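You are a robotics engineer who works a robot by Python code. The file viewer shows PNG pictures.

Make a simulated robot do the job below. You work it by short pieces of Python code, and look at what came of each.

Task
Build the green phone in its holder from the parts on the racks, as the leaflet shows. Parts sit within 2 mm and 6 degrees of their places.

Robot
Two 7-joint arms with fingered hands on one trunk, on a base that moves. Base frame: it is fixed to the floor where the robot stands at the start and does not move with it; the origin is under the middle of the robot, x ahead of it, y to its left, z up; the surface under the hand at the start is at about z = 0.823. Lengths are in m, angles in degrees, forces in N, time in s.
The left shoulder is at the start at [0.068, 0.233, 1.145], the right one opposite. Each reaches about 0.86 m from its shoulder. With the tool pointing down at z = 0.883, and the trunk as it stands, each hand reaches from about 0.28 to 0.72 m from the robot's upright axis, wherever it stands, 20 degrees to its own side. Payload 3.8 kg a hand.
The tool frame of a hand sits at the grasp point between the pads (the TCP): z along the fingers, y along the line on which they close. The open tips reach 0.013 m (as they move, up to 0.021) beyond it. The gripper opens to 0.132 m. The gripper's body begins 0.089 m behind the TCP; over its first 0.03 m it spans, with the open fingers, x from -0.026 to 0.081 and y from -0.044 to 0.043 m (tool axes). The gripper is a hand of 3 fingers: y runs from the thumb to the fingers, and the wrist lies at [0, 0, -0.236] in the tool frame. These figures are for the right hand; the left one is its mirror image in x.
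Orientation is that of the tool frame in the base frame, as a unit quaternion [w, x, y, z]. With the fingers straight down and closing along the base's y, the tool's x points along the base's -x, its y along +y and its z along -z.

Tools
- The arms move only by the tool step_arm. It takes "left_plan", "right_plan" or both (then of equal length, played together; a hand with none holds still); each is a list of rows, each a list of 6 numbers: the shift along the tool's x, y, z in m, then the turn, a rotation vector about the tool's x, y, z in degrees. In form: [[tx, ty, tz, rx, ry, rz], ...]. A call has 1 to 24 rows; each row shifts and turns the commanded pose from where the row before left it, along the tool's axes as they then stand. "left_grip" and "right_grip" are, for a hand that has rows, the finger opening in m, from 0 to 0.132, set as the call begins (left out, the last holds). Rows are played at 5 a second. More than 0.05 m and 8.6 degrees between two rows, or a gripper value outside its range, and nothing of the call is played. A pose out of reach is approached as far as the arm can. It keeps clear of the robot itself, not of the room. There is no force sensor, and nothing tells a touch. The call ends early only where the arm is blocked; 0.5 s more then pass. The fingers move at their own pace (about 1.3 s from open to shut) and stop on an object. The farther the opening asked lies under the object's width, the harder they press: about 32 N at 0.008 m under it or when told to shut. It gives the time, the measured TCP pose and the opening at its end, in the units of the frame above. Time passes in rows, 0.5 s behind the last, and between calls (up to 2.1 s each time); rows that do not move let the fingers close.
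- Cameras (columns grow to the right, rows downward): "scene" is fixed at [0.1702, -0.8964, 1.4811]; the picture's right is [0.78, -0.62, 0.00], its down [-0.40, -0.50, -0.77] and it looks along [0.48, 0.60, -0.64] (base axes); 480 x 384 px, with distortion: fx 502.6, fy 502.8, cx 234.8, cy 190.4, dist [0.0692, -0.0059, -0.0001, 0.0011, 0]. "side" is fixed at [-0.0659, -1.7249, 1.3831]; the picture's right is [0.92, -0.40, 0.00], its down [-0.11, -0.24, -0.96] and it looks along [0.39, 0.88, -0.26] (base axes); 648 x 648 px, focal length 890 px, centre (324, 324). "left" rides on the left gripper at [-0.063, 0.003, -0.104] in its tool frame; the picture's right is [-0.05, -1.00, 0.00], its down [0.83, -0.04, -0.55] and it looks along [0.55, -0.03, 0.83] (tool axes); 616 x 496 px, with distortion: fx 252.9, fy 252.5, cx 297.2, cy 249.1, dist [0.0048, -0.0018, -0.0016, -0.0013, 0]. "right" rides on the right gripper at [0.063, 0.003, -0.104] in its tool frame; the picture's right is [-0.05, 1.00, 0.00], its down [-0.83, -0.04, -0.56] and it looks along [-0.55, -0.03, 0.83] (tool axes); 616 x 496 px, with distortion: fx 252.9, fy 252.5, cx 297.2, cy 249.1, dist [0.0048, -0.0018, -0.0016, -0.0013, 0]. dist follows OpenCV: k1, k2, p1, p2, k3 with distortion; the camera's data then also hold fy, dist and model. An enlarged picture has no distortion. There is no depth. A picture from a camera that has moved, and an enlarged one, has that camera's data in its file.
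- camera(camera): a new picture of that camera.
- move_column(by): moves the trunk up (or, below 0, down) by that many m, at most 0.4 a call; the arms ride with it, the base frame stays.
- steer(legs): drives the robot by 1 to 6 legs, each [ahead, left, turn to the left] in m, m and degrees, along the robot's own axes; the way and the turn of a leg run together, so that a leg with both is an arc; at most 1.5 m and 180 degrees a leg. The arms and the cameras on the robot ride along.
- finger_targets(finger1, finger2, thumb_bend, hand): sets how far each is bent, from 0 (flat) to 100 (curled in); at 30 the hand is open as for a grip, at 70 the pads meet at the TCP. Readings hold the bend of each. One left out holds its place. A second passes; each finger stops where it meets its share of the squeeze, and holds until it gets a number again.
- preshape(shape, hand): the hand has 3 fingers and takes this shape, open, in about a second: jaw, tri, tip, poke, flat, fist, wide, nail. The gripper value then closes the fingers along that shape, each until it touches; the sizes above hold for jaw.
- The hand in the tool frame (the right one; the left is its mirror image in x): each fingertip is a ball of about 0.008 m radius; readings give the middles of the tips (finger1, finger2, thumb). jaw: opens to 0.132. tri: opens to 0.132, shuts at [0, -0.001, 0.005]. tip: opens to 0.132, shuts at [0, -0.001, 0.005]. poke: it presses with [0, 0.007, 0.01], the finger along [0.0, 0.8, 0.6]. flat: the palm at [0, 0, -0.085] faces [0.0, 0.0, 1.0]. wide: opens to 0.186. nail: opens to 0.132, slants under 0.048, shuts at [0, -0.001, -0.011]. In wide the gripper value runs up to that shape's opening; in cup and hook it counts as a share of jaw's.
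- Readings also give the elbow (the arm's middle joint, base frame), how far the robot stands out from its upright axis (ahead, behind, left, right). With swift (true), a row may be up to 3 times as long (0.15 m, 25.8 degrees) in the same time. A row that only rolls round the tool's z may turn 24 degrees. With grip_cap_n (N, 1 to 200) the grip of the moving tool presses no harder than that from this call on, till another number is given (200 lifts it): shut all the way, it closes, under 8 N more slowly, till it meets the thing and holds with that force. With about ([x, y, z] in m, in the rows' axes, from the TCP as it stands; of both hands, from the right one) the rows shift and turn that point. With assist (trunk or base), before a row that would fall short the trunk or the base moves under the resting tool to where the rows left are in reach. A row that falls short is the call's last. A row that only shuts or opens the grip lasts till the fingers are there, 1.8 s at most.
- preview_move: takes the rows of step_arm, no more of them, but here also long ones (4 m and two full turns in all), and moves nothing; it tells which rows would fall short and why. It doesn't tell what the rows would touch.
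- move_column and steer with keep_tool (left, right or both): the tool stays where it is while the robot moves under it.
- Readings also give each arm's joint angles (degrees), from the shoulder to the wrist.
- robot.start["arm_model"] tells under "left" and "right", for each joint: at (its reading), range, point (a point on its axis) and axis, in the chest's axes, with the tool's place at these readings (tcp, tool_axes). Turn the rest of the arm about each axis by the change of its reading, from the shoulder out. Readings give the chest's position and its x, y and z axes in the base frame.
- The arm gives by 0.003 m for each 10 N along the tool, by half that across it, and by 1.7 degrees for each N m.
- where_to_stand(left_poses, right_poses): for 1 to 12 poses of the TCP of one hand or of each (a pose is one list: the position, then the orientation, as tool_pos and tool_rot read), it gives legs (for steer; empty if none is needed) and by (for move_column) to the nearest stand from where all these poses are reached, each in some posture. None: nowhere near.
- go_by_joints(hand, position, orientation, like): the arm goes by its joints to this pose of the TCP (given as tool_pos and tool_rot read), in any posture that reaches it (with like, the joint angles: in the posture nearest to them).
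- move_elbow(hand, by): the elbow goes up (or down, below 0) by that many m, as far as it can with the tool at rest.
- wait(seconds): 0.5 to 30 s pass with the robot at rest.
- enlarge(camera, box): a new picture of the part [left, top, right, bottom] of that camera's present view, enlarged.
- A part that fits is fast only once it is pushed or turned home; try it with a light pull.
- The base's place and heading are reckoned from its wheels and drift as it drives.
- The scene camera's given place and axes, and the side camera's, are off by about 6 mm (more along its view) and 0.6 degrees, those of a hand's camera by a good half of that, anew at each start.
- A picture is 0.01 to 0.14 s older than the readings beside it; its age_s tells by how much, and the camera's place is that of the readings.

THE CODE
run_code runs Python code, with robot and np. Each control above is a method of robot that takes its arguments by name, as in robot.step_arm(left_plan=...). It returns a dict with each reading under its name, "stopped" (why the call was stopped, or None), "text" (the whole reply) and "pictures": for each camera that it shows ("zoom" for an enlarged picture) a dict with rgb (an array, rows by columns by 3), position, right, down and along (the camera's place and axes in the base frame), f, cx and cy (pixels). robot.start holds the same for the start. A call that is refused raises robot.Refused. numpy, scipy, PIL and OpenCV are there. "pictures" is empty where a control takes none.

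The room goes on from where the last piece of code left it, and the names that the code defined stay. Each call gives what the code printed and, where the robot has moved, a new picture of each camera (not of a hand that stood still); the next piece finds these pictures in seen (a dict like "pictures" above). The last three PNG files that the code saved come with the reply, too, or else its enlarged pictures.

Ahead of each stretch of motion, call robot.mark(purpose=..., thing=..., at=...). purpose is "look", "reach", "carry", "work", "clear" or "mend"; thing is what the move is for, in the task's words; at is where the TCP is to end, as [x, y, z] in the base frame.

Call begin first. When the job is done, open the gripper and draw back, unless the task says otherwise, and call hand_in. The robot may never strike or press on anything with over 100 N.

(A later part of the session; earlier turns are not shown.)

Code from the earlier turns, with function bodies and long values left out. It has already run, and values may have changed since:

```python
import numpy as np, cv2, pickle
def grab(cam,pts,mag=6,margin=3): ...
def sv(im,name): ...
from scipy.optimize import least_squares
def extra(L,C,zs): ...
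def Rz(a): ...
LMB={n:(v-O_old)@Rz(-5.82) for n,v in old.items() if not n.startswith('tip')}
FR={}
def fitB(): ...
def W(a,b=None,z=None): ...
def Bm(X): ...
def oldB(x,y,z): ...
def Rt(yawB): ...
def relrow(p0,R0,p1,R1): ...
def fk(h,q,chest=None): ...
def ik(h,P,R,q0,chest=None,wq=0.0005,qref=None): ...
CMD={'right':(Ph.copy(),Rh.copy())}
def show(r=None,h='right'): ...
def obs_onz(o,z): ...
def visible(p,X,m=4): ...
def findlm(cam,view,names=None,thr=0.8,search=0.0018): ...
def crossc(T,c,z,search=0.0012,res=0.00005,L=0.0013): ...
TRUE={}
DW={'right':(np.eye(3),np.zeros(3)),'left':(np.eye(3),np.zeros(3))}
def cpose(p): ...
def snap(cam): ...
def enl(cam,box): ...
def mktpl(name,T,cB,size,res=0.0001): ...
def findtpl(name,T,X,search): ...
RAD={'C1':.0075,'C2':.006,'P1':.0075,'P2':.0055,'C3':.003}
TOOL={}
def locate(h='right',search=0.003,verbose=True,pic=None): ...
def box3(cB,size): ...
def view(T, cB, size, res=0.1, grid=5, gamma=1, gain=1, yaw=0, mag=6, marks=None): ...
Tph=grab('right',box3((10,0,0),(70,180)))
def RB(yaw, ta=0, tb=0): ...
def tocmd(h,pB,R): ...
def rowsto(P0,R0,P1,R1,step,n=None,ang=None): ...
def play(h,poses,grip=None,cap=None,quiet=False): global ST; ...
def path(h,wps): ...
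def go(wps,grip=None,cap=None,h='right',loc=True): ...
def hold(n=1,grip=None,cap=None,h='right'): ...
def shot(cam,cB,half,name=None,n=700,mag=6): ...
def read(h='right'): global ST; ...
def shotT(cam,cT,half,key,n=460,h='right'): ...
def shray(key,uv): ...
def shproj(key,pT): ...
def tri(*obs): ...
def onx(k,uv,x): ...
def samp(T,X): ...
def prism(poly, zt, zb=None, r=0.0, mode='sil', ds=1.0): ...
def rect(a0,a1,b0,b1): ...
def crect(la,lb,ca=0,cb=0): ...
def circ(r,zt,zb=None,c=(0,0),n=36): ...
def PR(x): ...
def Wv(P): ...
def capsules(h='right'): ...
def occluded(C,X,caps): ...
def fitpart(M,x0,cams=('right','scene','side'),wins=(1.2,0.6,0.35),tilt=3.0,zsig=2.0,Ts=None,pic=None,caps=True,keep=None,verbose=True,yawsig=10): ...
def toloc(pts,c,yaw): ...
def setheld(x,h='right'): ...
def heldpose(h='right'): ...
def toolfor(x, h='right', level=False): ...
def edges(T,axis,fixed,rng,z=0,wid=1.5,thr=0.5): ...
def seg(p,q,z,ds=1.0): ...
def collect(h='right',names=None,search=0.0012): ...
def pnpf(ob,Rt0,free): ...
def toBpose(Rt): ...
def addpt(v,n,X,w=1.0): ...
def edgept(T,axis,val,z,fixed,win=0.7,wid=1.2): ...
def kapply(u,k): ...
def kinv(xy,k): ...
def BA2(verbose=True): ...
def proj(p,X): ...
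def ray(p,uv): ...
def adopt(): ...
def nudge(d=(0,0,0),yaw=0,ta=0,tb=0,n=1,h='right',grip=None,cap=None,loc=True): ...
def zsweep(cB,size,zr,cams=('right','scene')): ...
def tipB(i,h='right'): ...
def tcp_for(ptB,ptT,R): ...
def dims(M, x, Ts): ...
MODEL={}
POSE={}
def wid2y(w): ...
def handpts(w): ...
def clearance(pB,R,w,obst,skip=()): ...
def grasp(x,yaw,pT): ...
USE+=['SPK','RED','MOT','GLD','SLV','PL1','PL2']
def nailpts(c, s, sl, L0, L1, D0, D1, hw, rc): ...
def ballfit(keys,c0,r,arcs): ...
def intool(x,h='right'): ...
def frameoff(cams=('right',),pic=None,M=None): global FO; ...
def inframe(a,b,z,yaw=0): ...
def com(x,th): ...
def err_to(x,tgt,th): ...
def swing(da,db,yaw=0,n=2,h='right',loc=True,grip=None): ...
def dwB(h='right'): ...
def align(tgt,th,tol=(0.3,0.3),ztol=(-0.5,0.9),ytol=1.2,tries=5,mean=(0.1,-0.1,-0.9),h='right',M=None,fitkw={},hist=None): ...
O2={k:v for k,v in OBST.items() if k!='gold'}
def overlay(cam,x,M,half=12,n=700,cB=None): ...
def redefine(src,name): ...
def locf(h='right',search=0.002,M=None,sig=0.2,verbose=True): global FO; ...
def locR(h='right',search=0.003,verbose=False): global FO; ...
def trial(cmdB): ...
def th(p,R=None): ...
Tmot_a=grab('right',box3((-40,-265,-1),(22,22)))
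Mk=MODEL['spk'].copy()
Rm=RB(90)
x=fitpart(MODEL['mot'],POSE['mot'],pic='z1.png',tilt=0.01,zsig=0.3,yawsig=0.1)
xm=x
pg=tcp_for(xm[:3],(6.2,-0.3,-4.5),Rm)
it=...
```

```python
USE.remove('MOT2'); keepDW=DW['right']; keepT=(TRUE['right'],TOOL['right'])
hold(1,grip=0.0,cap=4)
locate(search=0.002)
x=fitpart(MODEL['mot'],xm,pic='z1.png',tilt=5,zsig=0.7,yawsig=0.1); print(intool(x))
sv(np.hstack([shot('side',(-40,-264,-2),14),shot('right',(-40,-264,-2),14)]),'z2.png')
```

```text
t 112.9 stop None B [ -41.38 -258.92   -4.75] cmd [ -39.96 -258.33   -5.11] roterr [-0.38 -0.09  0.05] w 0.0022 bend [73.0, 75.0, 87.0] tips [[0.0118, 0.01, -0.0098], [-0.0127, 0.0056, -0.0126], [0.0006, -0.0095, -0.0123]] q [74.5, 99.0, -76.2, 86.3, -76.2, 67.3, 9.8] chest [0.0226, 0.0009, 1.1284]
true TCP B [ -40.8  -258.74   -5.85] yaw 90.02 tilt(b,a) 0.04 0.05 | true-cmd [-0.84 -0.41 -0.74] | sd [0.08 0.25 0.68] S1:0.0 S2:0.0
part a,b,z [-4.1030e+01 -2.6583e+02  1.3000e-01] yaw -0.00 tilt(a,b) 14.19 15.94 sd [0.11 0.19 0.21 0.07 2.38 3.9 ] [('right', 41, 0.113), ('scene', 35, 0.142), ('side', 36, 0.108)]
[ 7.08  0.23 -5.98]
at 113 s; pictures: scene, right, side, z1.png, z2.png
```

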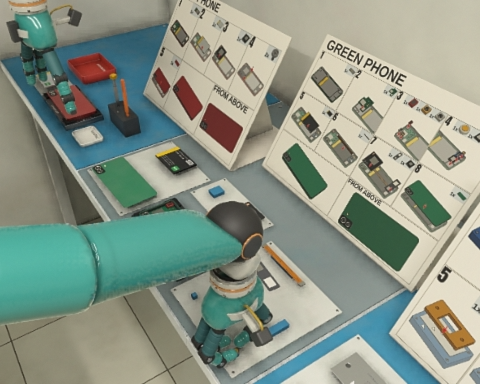

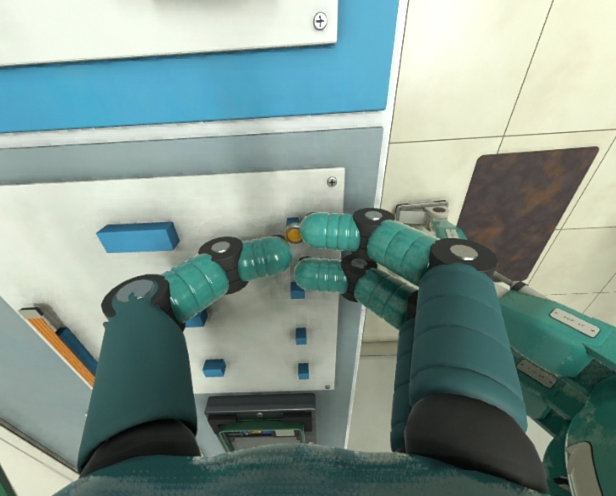

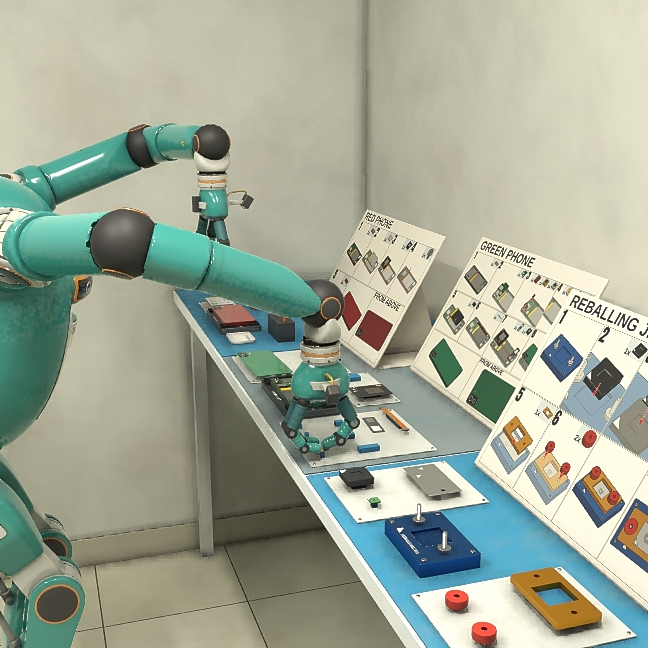

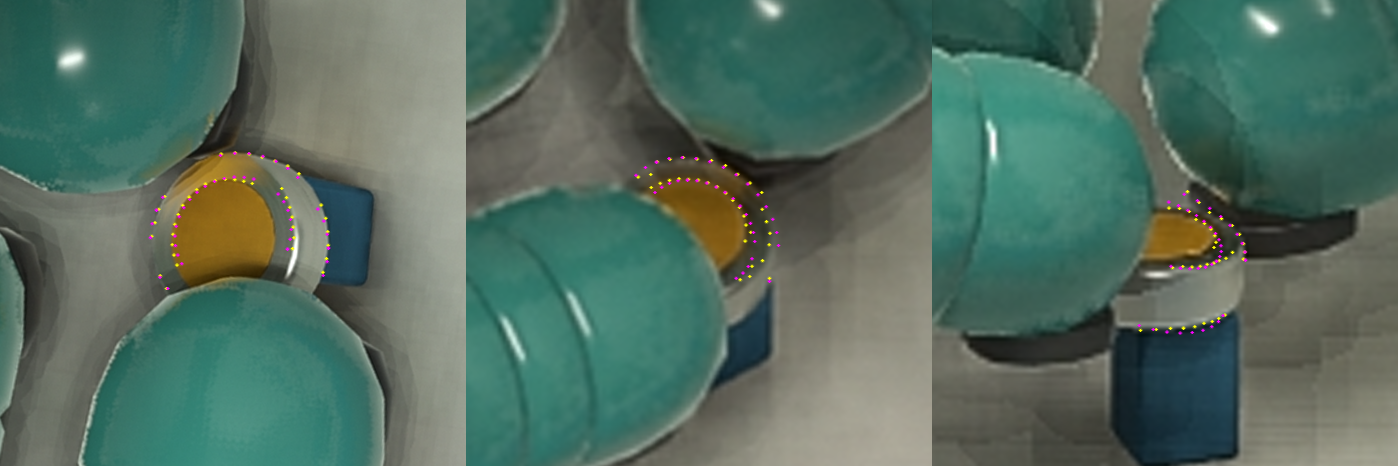

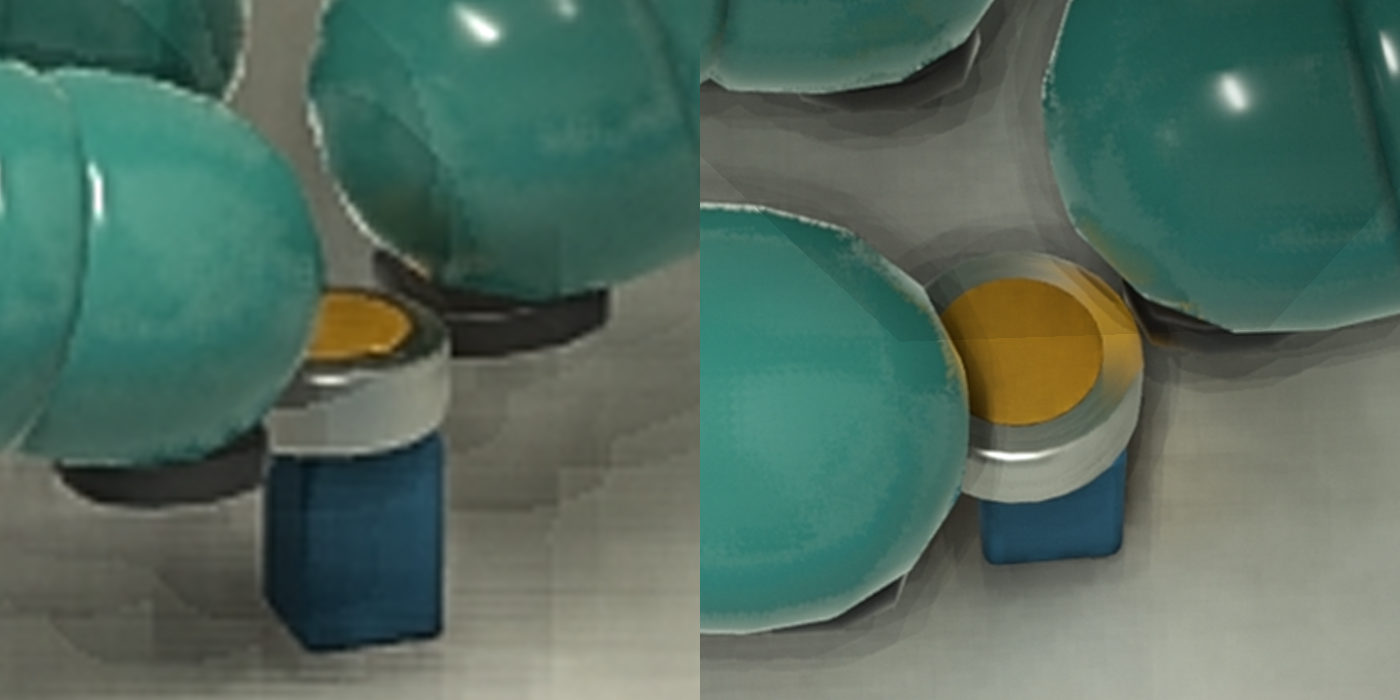

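```python
print(np.round(MODEL['mot'][[0,36]],2))
x=fitpart(MODEL['mot'],[-41.35,-264.8,-0.9,0,0,0],tilt=4,zsig=0.5,yawsig=0.1,wins=(0.5,0.3)); print(intool(x)); setheld(x)
robot.mark(purpose='carry',thing='round motor',at=[float(v) for v in W(26.5,-60,4.6)])
P,R=CMD['right']; play('right',[(P+[0,0,d/1000],R) for d in (2,7,14,22)])
locate()
x=fitpart(MODEL['mot'],heldpose(),pic='z1.png',tilt=5,zsig=0.7,yawsig=0.1,wins=(0.8,0.5,0.3)); print(intool(x))
```

```text
[[ 4.8   0.    0.   -3.4   1.    0.  ]
 [ 3.35  0.    0.02  0.02  1.    0.  ]]
part a,b,z [ -41.32 -264.76   -0.71] yaw 0.00 tilt(a,b) -0.67 -1.54 sd [0.05 0.1  0.14 0.07 1.1  1.57] [('right', 42, 0.034), ('scene', 36, 0.091), ('side', 34, 0.093)]
[ 6.02  0.52 -5.15]
in hand [ 6.02  0.52 -5.15]
t 114.2 stop None B [ -41.38 -258.01   17.15] cmd [ -39.96 -258.33   16.89] roterr [-0.29 -0.02  0.05] w 0.0013 bend [73.0, 75.0, 88.0] tips [[0.0119, 0.0108, -0.0102], [-0.0127, 0.0056, -0.0126], [0.0006, -0.0095, -0.0123]] q [75.9, 100.6, -74.8, 87.0, -75.8, 70.2, 9.8] chest [0.0226, 0.0009, 1.1284]
true TCP B [ -40.9  -258.77   16.66] yaw 90.02 tilt(b,a) 0.08 -0.03 | true-cmd [-0.94 -0.44 -0.24] | sd [0.09 0.1  0.28] S1:0.4 S2:0.2 H1:0.5 T1:0.2 T2:0.4
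part a,b,z [ -42.09 -264.85   21.57] yaw 0.01 tilt(a,b) -1.10 -3.10 sd [0.05 0.1  0.15 0.07 1.05 1.76] [('right', 50, 0.047), ('scene', 35, 0.061), ('side', 35, 0.107)]
[ 6.08  1.2  -4.91]
at 114 s; pictures: scene, right, side, z1.png
```

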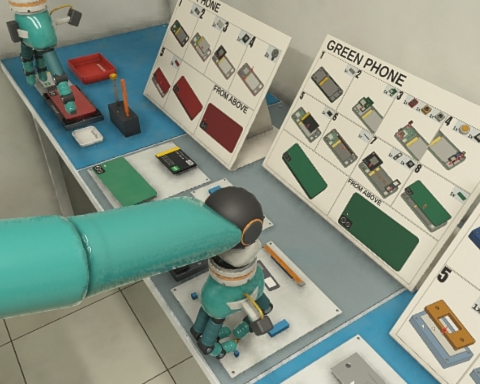

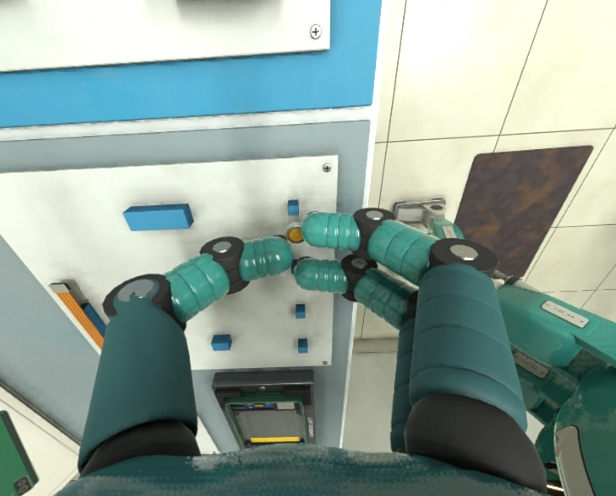

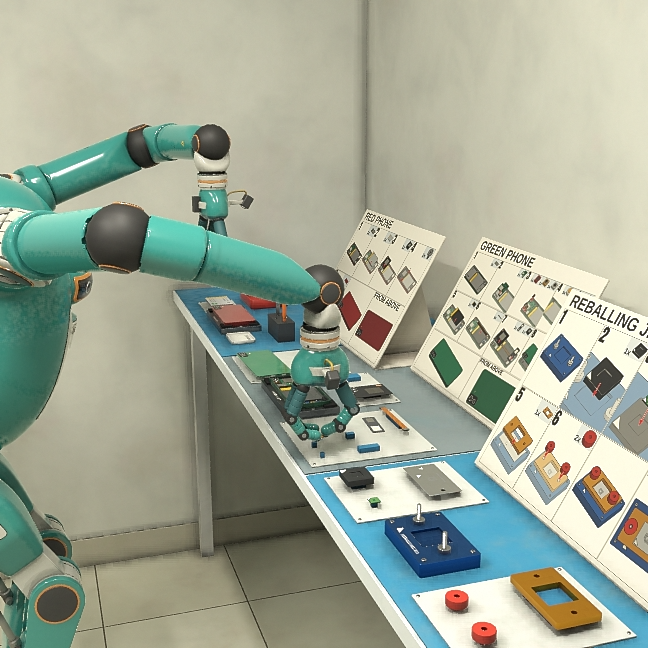

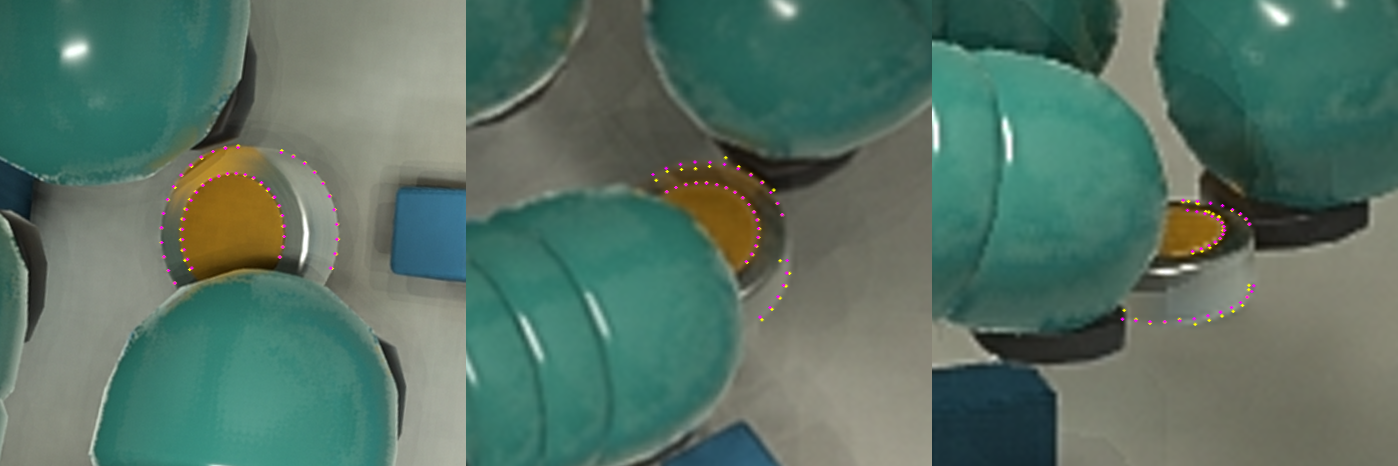

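```python
x[3]=0; setheld(x)
tg=inframe(26.8,-66.2,9.5,0); pB,R1=toolfor(np.r_[tg,0,0]); print(pB)
DW['right']=(np.eye(3),Rz(FR['yaw'])@np.array([-0.6,0,-0.9])/1000)
go([((-36,-247,21),R1,14),((20,-84,22),R1,35),((pB[0]-0.7,pB[1]-3,17),R1,22),((pB[0],pB[1],10.5),R1,7)],loc=False)
locate(search=0.004)
x=fitpart(MODEL['mot'],heldpose(),pic='z1.png',tilt=4,zsig=0.5,yawsig=0.1,wins=(0.8,0.5,0.3)); print(intool(x))
Tn=grab('right',box3((22,-62,3),(40,44)))
sv(np.hstack([view(Tn,(25,-66,2.6),(30,30),res=0.04,gamma=0.7),view(Tph,(25,-66,2.6),(30,30),res=0.04,gamma=0.7)]),'z2.png')
```

```text
in hand [ 6.08  1.2  -4.91]
[ 27.73088274 -59.89674651   4.58801633]
t 116.6 stop None B [ 26.71 -60.06  11.85] cmd [ 28.33 -59.9   11.4 ] roterr [-0.25 -0.07  0.09] w 0.0013 bend [73.0, 75.0, 87.0] tips [[0.0119, 0.0094, -0.01], [-0.0127, 0.0056, -0.0126], [0.0002, -0.0096, -0.0113]] q [89.4, 78.3, -76.5, 90.2, -85.6, 77.3, 38.0] chest [0.0224, 0.0009, 1.1287]
true TCP B [ 27.37 -59.65  10.88] yaw 90.00 tilt(b,a) 0.14 0.01 | true-cmd [-0.96  0.24 -0.52] | sd [0.06 0.04 0.07] S1:0.6 S3:1.3 B1:0.8 B2:0.9 B3:0.6 H1:1.0 SH2:1.8
part a,b,z [ 26.74 -65.66  15.62] yaw -0.03 tilt(a,b) -0.04 -1.76 sd [0.06 0.12 0.16 0.07 1.36 1.66] [('right', 39, 0.033), ('scene', 22, 0.106), ('side', 29, 0.115)]
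[ 6.01  0.64 -4.74]
at 117 s; pictures: scene, right, side, z1.png, z2.png
```

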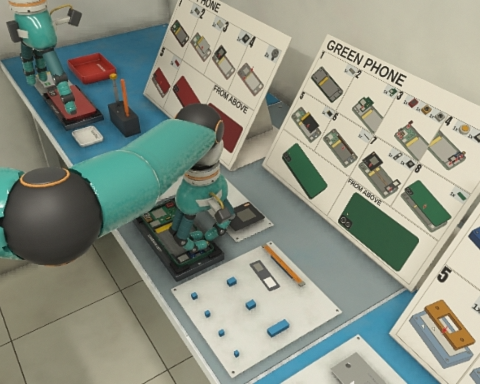

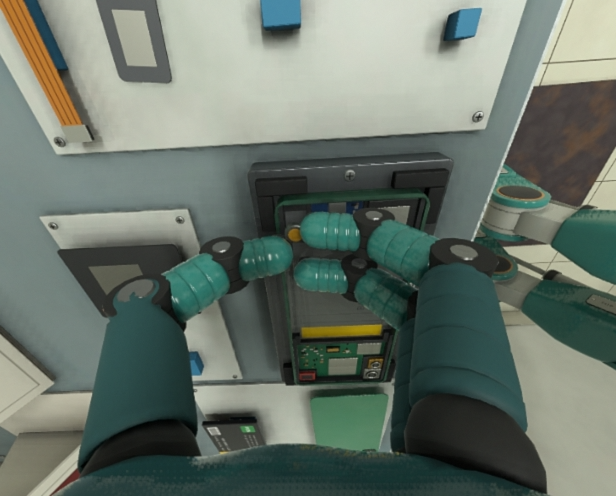

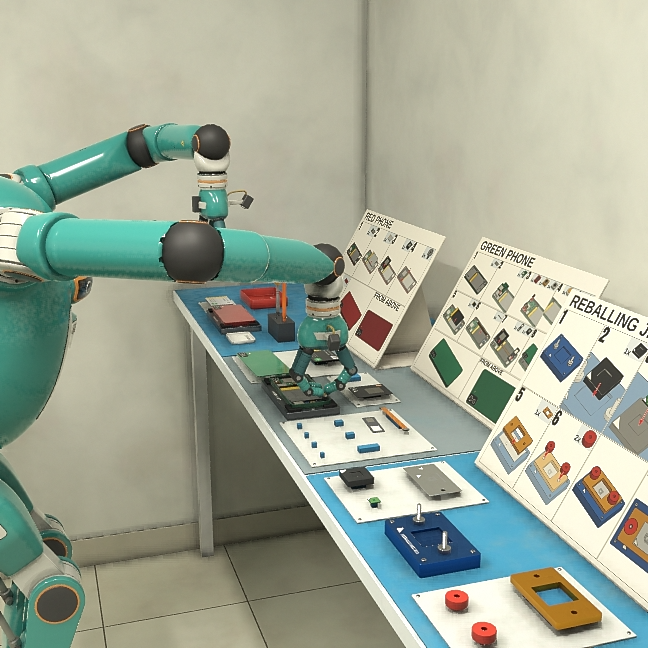

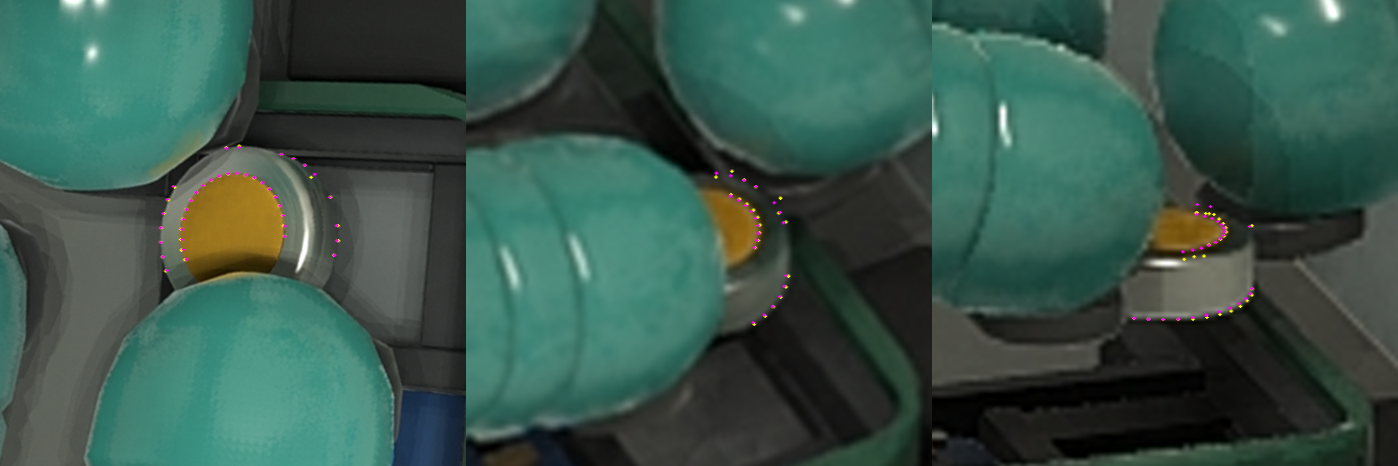

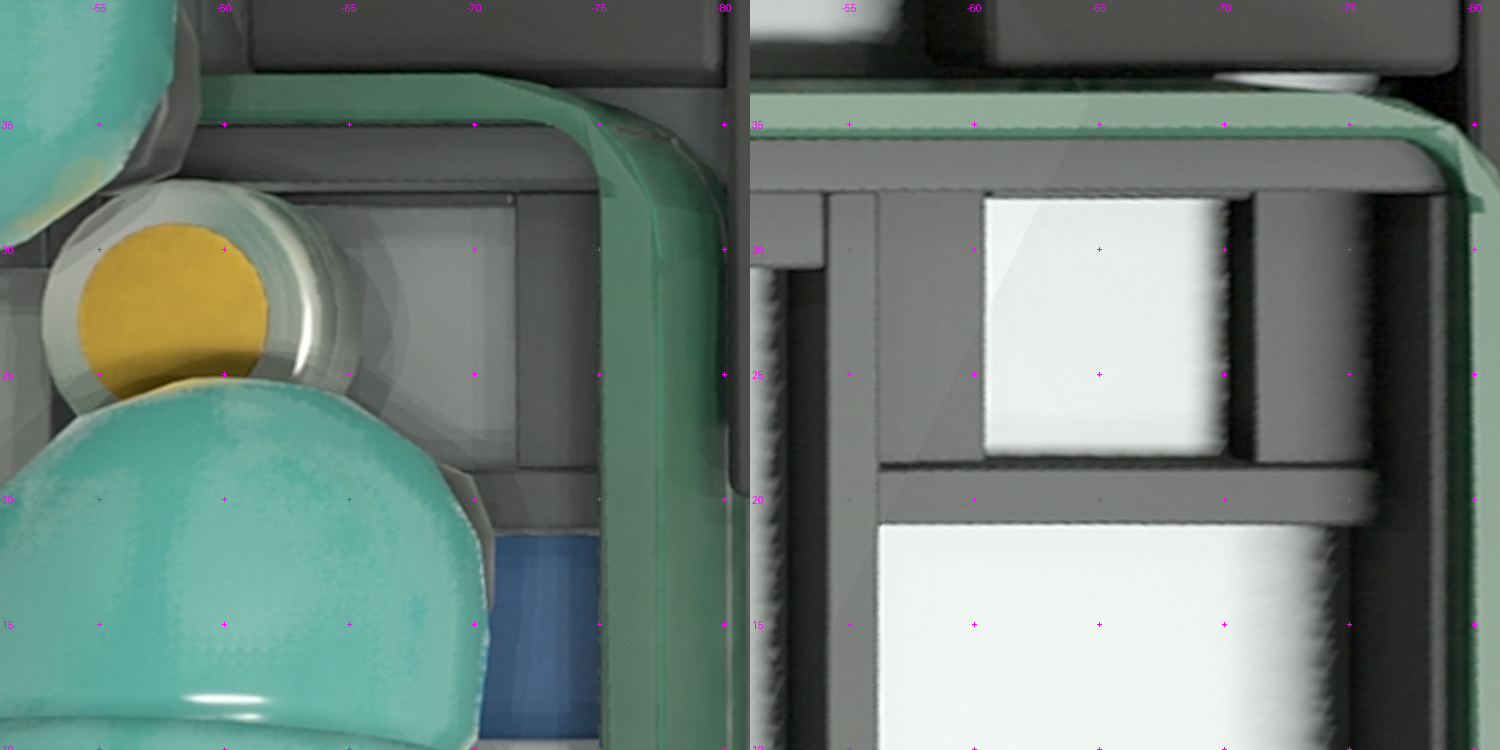

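```python
x[3]=0; setheld(x)
fk_m=dict(tilt=0.5,zsig=0.1,cams=('right',),wins=(0.8,0.5,0.3),yawsig=0.1)
ok=align(np.array([26.47,-65.98,9.2,0]),3.4,tol=(0.25,0.25),ztol=(-0.5,0.8),ytol=30,tries=4,hist=[np.array([-0.6,0.1,-0.9]),dwB()],M=MODEL['mot'],fitkw=fk_m)
print(ok, Bm(TOOL['right'][0]))
x=fitpart(MODEL['mot'],heldpose(),pic='z1.png',tilt=4,zsig=0.5,yawsig=0.1,wins=(0.5,0.3)); print(intool(x))
```

```text
in hand [ 6.01  0.64 -4.74]
  part [26.74, -65.66, 15.62, 0.0, -0.04, -1.76] err [-0.32 -0.32 -6.42] 0.0
  step [-0.5  -0.25 -6.23] true-cmd [-0.34  0.49 -1.13]
  part [26.86, -65.66, 8.77, 0.03, -0.05, -1.8] err [-0.44 -0.31  0.43] -0.03
  step [-0.14 -0.1   0.15] true-cmd [-0.87 -0.21 -0.41]
  part [26.19, -66.47, 9.65, 0.03, -0.05, -1.78] err [ 0.23  0.49 -0.45] -0.03
  step [ 0.05  0.12 -0.12] true-cmd [-0.99 -0.42 -0.37]
  part [26.12, -66.55, 9.57, 0.03, -0.05, -1.77] err [ 0.29  0.57 -0.37] -0.03
  step [ 0.05  0.11 -0.07] true-cmd [-0.59  0.31 -0.42]
  part [26.58, -65.71, 9.44, 0.04, -0.04, -1.76] err [-0.16 -0.27 -0.24] -0.04
False [ 27.20529637 -59.69541393   4.70527495]
part a,b,z [ 26.6  -65.7    9.49] yaw 0.04 tilt(a,b) 0.15 -2.10 sd [0.05 0.12 0.17 0.07 1.38 1.65] [('right', 41, 0.04), ('scene', 22, 0.129), ('side', 28, 0.163)]
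[ 6.01  0.62 -4.78]
at 120 s; pictures: scene, right, side, z1.png
```

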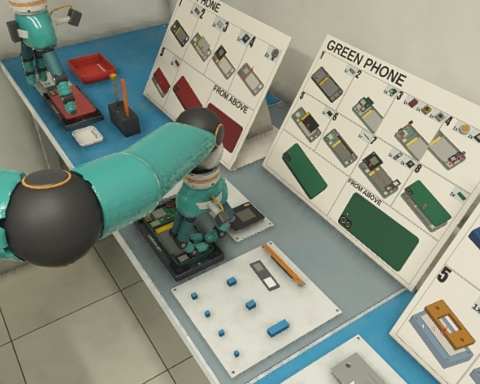

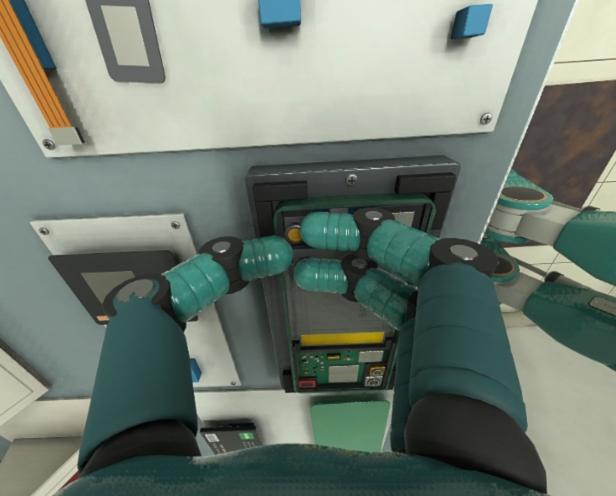

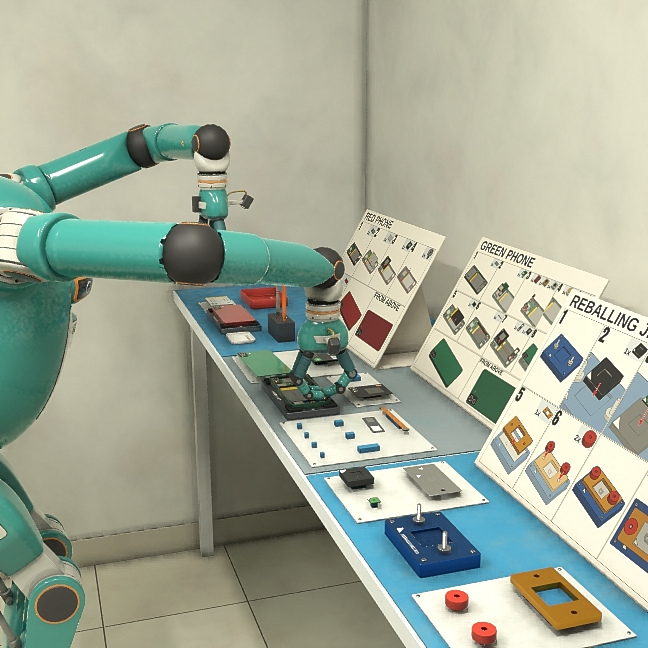

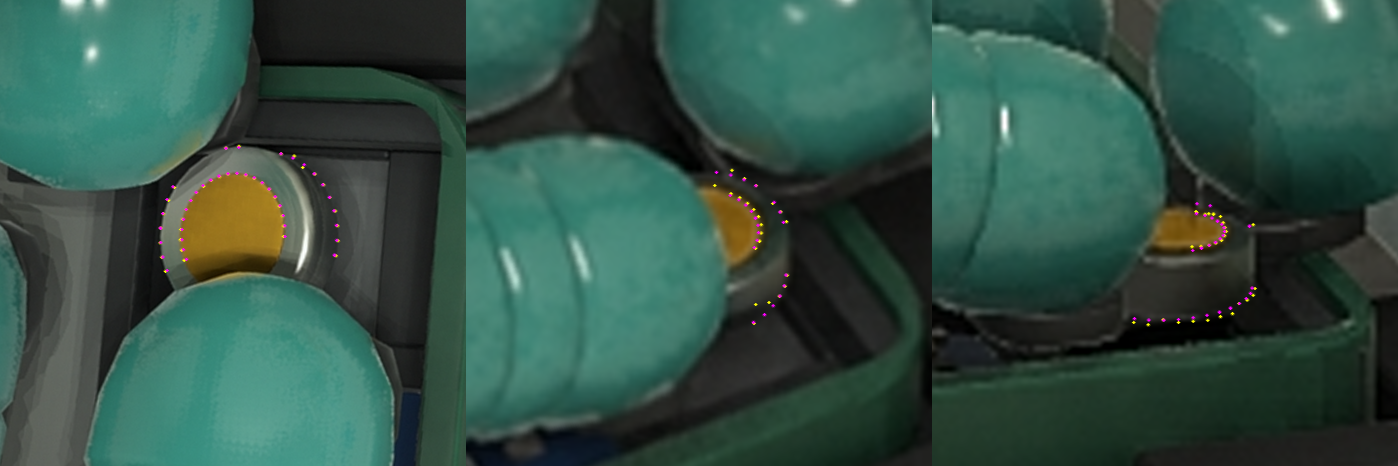

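```python
hold(1,grip=0.012)
locate(search=0.002)
Mm=MODEL['mot'].copy(); Mm[:,3]=Mm[:,2]
x=fitpart(Mm[36:],[26.5,-65.9,3.7,0,0,0],tilt=10,zsig=1.5,yawsig=0.1,wins=(1.0,0.6,0.3),pic='z1.png',cams=('right','scene'))
sv(np.hstack([view('right',(25,-66,3.7),(28,28),res=0.04,gamma=0.7),shot('scene',(26,-66,3),12)]),'z2.png')
```

```text
t 121.0 stop None B [ 24.91 -59.24   6.45] cmd [ 27.79 -60.01   5.13] roterr [-0.25 -0.07  0.09] w 0.0106 bend [72.0, 72.0, 56.0] tips [[0.0113, 0.0136, -0.0096], [-0.012, 0.0128, -0.0105], [0.0, -0.0154, -0.0116]] q [88.8, 78.0, -76.6, 90.1, -85.9, 76.7, 38.0] chest [0.0225, 0.0009, 1.1287]
true TCP B [ 27.31 -59.67   4.81] yaw 90.02 tilt(b,a) 0.11 0.01 | true-cmd [-0.48  0.34 -0.32] | sd [0.04 0.03 0.05] S1:0.8 S3:1.5 B1:0.9 B2:0.6 B3:0.7 L2:1.0 L3:1.1 H1:0.9 SH2:1.6
part a,b,z [ 26.68 -65.98   4.21] yaw -0.00 tilt(a,b) 30.43 -1.95 sd [ 0.08  0.3   0.47  0.07 13.57  7.61] [('right', 30, 0.103), ('scene', 22, 0.214)]
at 121 s; pictures: scene, right, side, z1.png, z2.png
```

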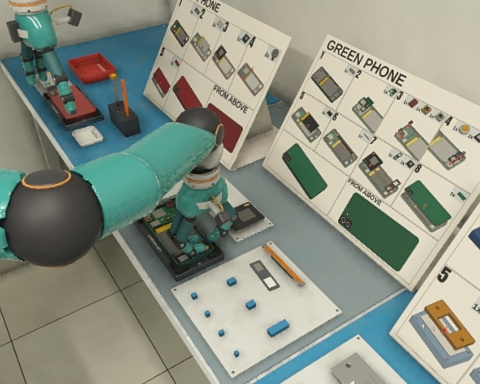

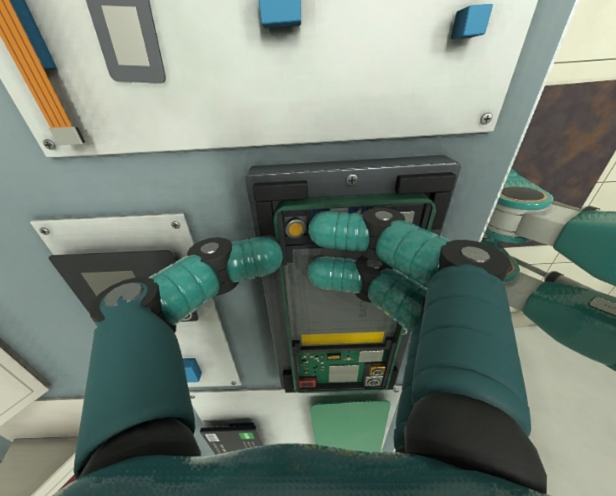

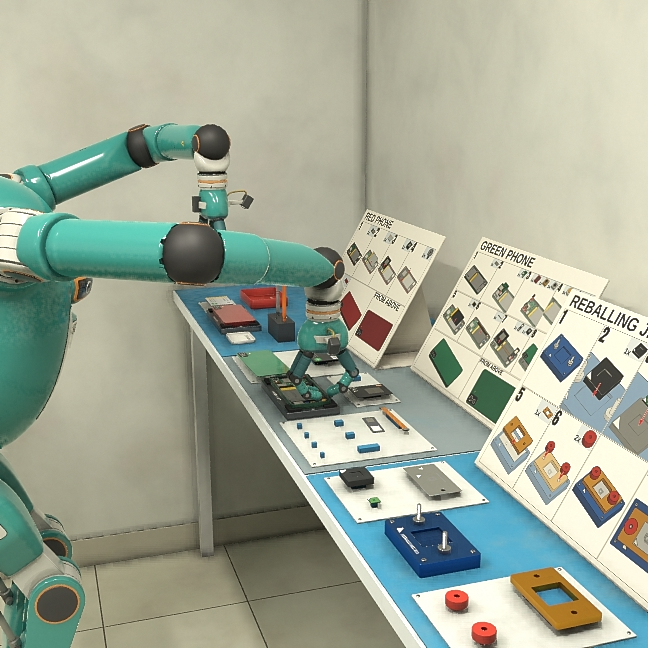

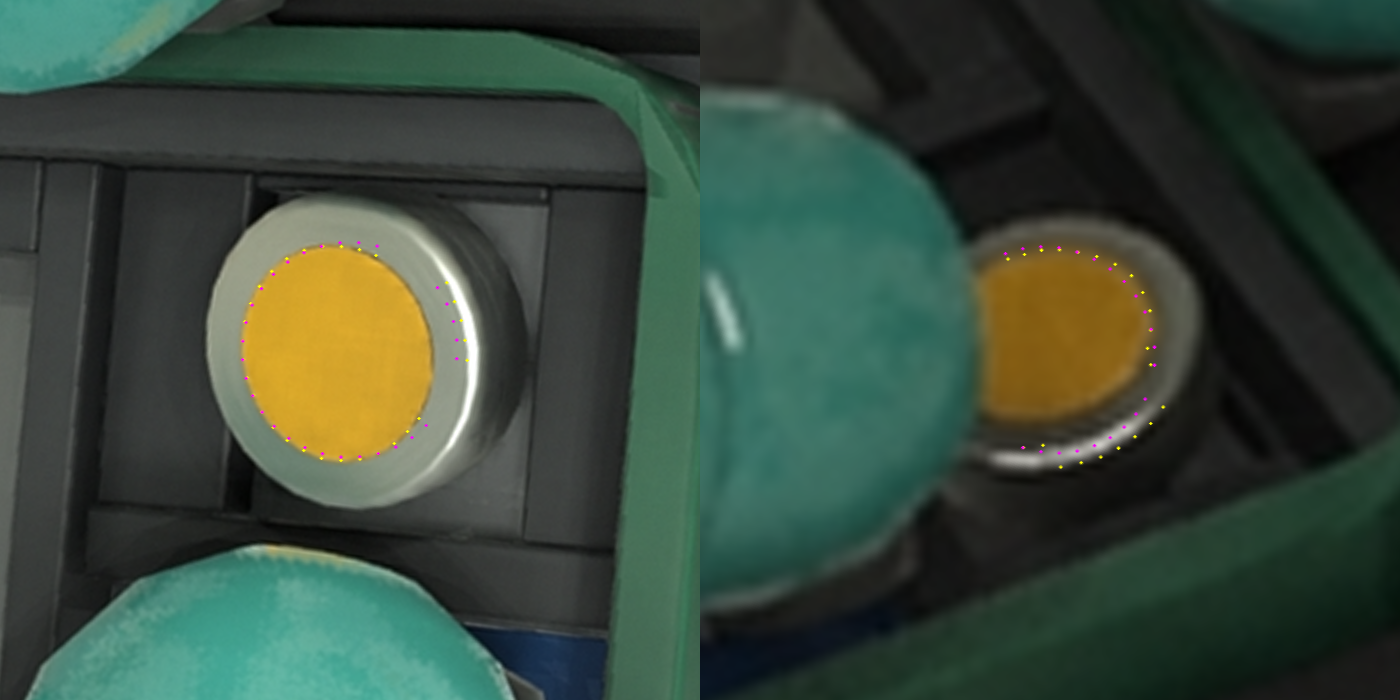

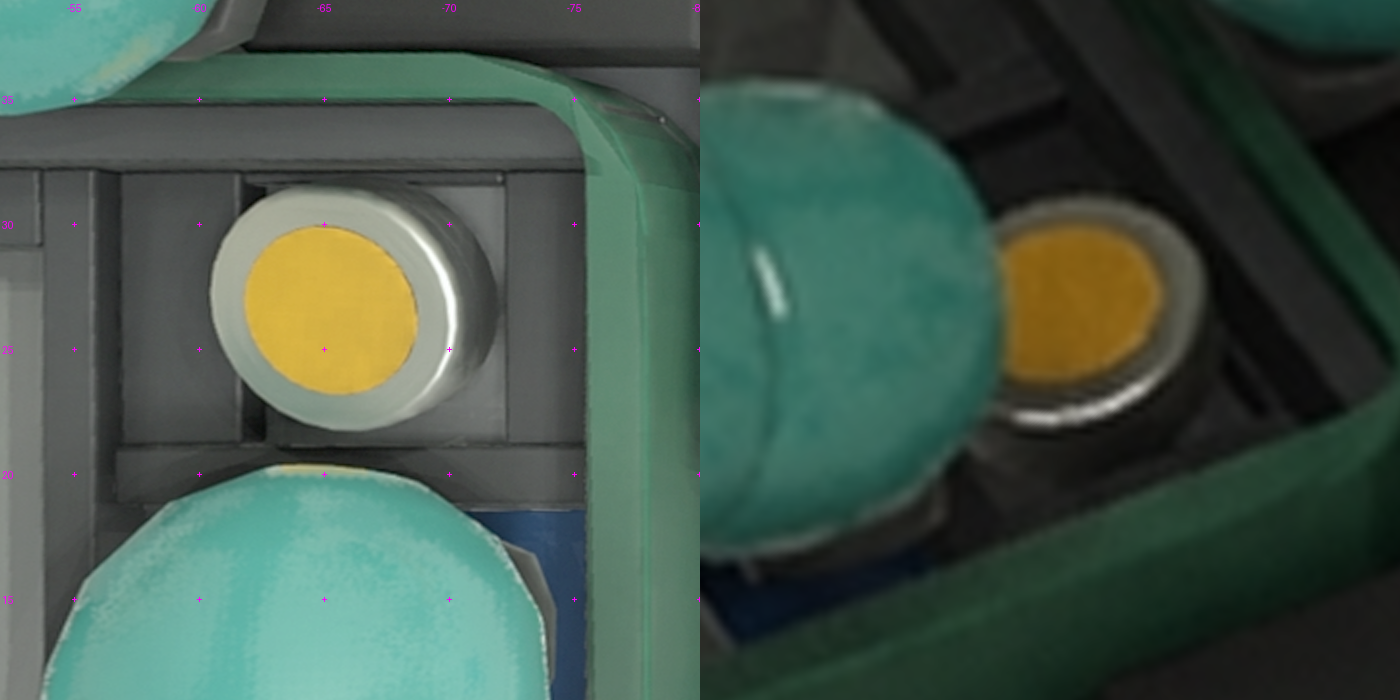

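```python
def discfit(c0,r=3.38,cams=('right','scene'),thr=0.5,verbose=True):
    obs=[]
    for cam in cams:
        T=grab(cam,box3(c0,(16,16))); C=Bm(cpose(T[0])[1])
        ang=np.radians(np.arange(0,360,6)); s=np.arange(0.5,6,0.02)
        G=np.stack([c0[0]+np.cos(ang)[:,None]*s,c0[1]+np.sin(ang)[:,None]*s,np.full((len(ang),len(s)),c0[2])],-1)
        col=np.nan_to_num(samp(T,Wv(G))); y=(col[...,0]-col[...,2])/(col[...,0]+col[...,2]+5); gr=(col[...,1]-col[...,0])/(col[...,1]+col[...,0]+5)
        y0=np.median(y[:,:30]); pts=[]
        for i in range(len(ang)):
            j=np.argmax(y[i]<y0*thr)
            if j>0 and gr[i,min(j+25,len(s)-1)]<0.1: pts.append(G[i,j])
        obs.append((C,np.array(pts)))
    def f(x):
        n=PR([0,0,0,0,x[3],x[4]])[:,2]; out=[]
        for (C,P),w in zip(obs,(0.04,0.1)):
            d=P-C; Q=C+d*(((x[:3]-C)@n)/(d@n))[:,None]; out.append((np.linalg.norm(Q-x[:3],axis=1)-x[5])/w)
        return np.r_[np.concatenate(out),(x[5]-r)/0.05]
    s=least_squares(f,np.r_[c0,0,0,r],loss='cauchy',f_scale=2); sd=np.sqrt(np.diag(np.linalg.inv(s.jac.T@s.jac)))
    if verbose: print('disc',np.round(s.x,2),'sd',np.round(sd,2),[len(o[1]) for o in obs],np.round(np.median(np.abs(f(s.x))),2))
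    return s.x
d=discfit(np.array([26.7,-65.6,4.2]))
n=PR([0,0,0,0,d[3],d[4]])[:,2]; print('normal',np.round(n,3),'bottom centre',np.round(d[:3]-3.5*n,2))
sv(np.hstack([overlay('right',np.r_[d[:3],0,d[3],d[4]],MODEL['mot'],9),overlay('scene',np.r_[d[:3],0,d[3],d[4]],MODEL['mot'],9)]),'z1.png')
```

```text
disc [ 26.53 -65.9    4.87   1.27 -12.24   3.39] sd [0.01 0.04 0.07 0.43 0.42 0.01] [60, 46] 0.51
normal [-0.212 -0.022  0.977] bottom centre [ 27.27 -65.83   1.46]
at 121 s; pictures: z1.png
```

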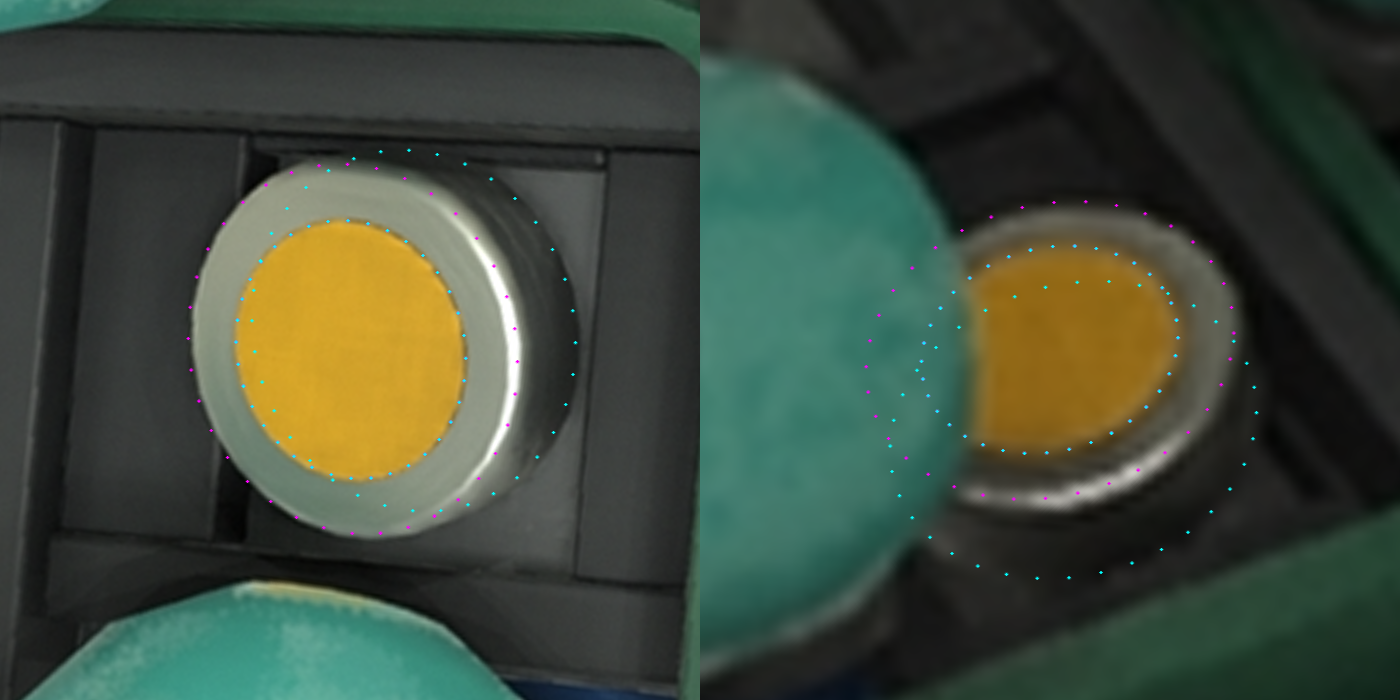

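```python
Rp=RB(90,0,7); TH=np.array([0,-53.6,4.1])
robot.mark(purpose='mend',thing='round motor',at=[float(v) for v in W(th((24.5,-65.9,12.3)))])
p0=Bm(TOOL['right'][0])
DW['right']=(np.eye(3),Rz(FR['yaw'])@np.array([-0.5,0.2,-0.5])/1000)
go([(p0+[-1,-0.5,12],90,13),(th((26.3,-65.9,30))*0.5+(p0+[0,0,17])*0.5+[0,0,3],RB(90,0,3.5),30),(th((26.3,-65.9,27)),Rp,30),(th((26.3,-65.9,18)),Rp,9)],grip=0.09,cap=200,loc=False)
locate(search=0.004)
print(tipB(2))
sv(np.hstack([shot('side',(26,-66,8),16),shot('scene',(26,-66,8),16)]),'z1.png')
```

```text
t 122.3 stop None B [-26.63 -64.37  28.55] cmd [-25.9 -66.1  29.1] roterr [ 0.09 -0.05  0.02] w 0.0883 bend [43.0, 43.0, 44.0] tips [[0.0127, 0.0531, 0.0052], [-0.0117, 0.0533, 0.0052], [-0.0001, -0.0541, 0.0046]] q [89.1, 83.2, -75.4, 97.3, -80.5, 83.1, 39.5] chest [0.0227, 0.0009, 1.1287]
true TCP B [-26.16 -65.3   27.6 ] yaw 90.11 tilt(b,a) 7.00 -0.01 | true-cmd [-0.25  0.8  -1.5 ] | sd [0.05 0.04 0.09] S1:0.7 B1:1.0 B2:1.3 L2:0.7 H1:0.4 T1:0.5 T2:0.3 SH2:1.1
[ 26.98132883 -65.09517535  16.44192175]
at 122 s; pictures: scene, right, side, z1.png
```

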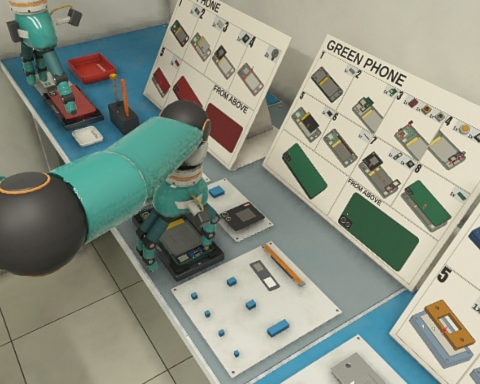

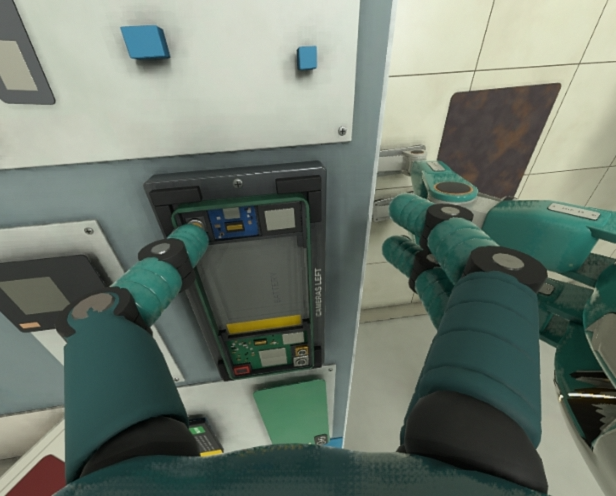

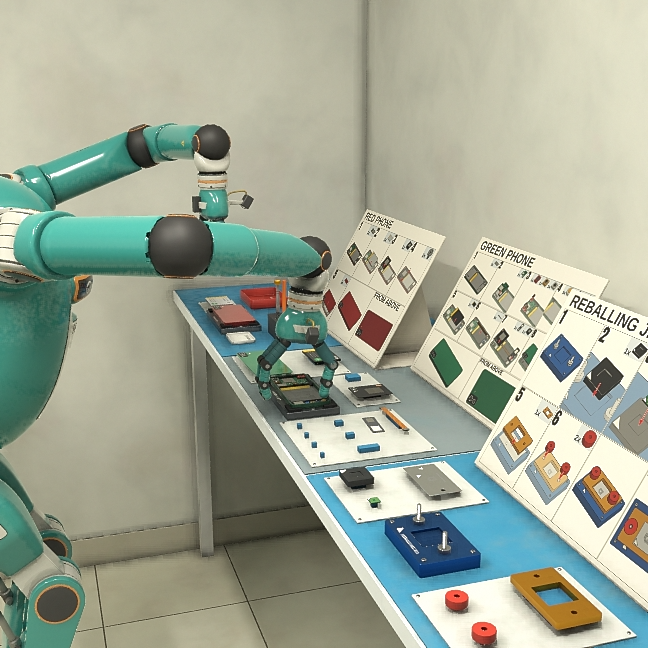

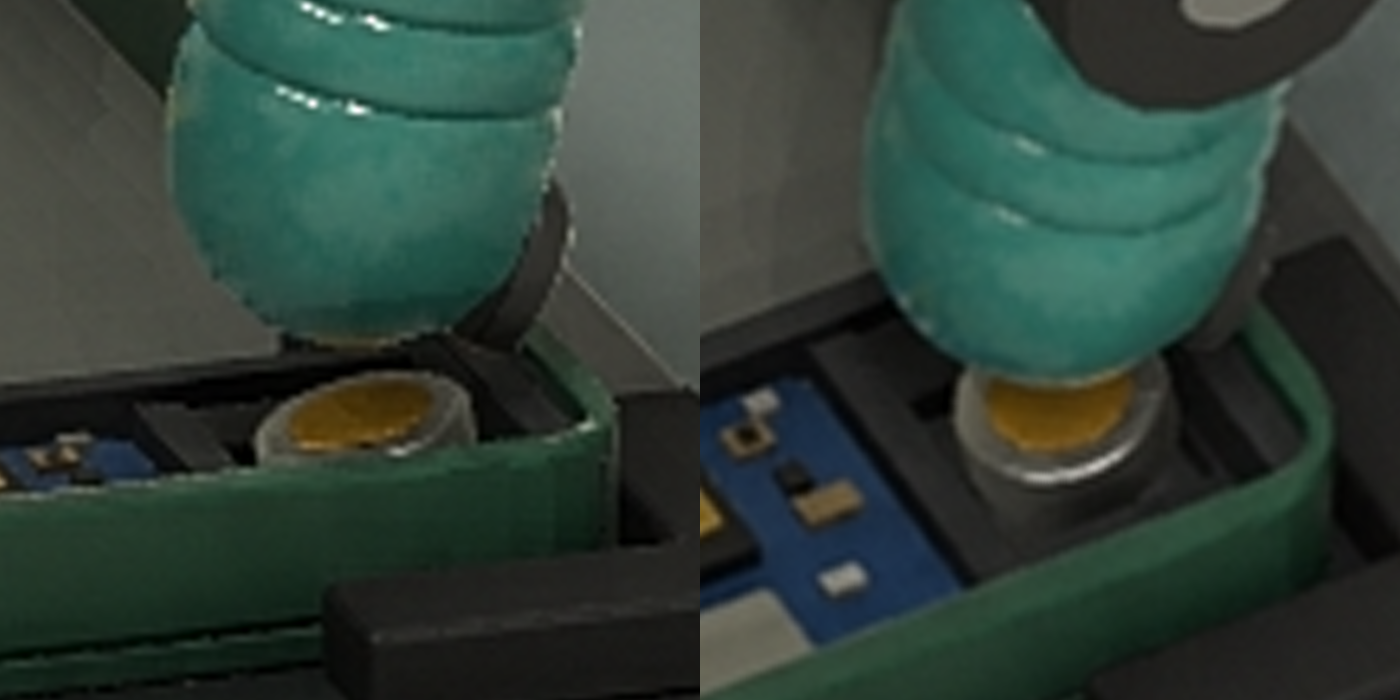

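```python
TH=np.array([0,-53.8,4.3]); DW['right']=(DW['right'][0],Rz(FR['yaw'])@np.array([-0.3,0.5,-1.0])/1000); dw0=DW['right']
go([(th((26.4,-65.9,14)),Rp,3),(th((26.2,-65.9,12.8)),Rp,1.5),(th((23.8,-65.9,12.3)),Rp,1.3)],loc=False)
locate(search=0.004); print(tipB(2))
sv(np.hstack([shot('side',(26,-66,6),14),shot('scene',(26,-66,6),14)]),'z1.png')
sv(shot('right',(26,-66,4),12),'z2.png')
```

```text
t 123.5 stop None B [-30.74 -66.4   25.35] cmd [-28.77 -66.4   24.12] roterr [ 0.1  -0.03 -0.25] w 0.0884 bend [43.0, 43.0, 44.0] tips [[0.0127, 0.0531, 0.0052], [-0.0117, 0.0533, 0.0052], [-0.0001, -0.0541, 0.0046]] q [88.5, 83.5, -75.5, 97.9, -80.8, 82.5, 39.7] chest [0.0224, 0.0009, 1.1287]
true TCP B [-29.17 -66.08  23.86] yaw 90.15 tilt(b,a) 6.97 -0.02 | true-cmd [-0.4   0.32 -0.27] | sd [0.05 0.04 0.1 ] S1:0.8 B2:1.4 L2:0.6 H1:0.3 T1:0.7 T2:0.5 SH2:0.9
[ 23.96718791 -65.84423665  12.7206605 ]
at 124 s; pictures: scene, right, side, z1.png, z2.png
```

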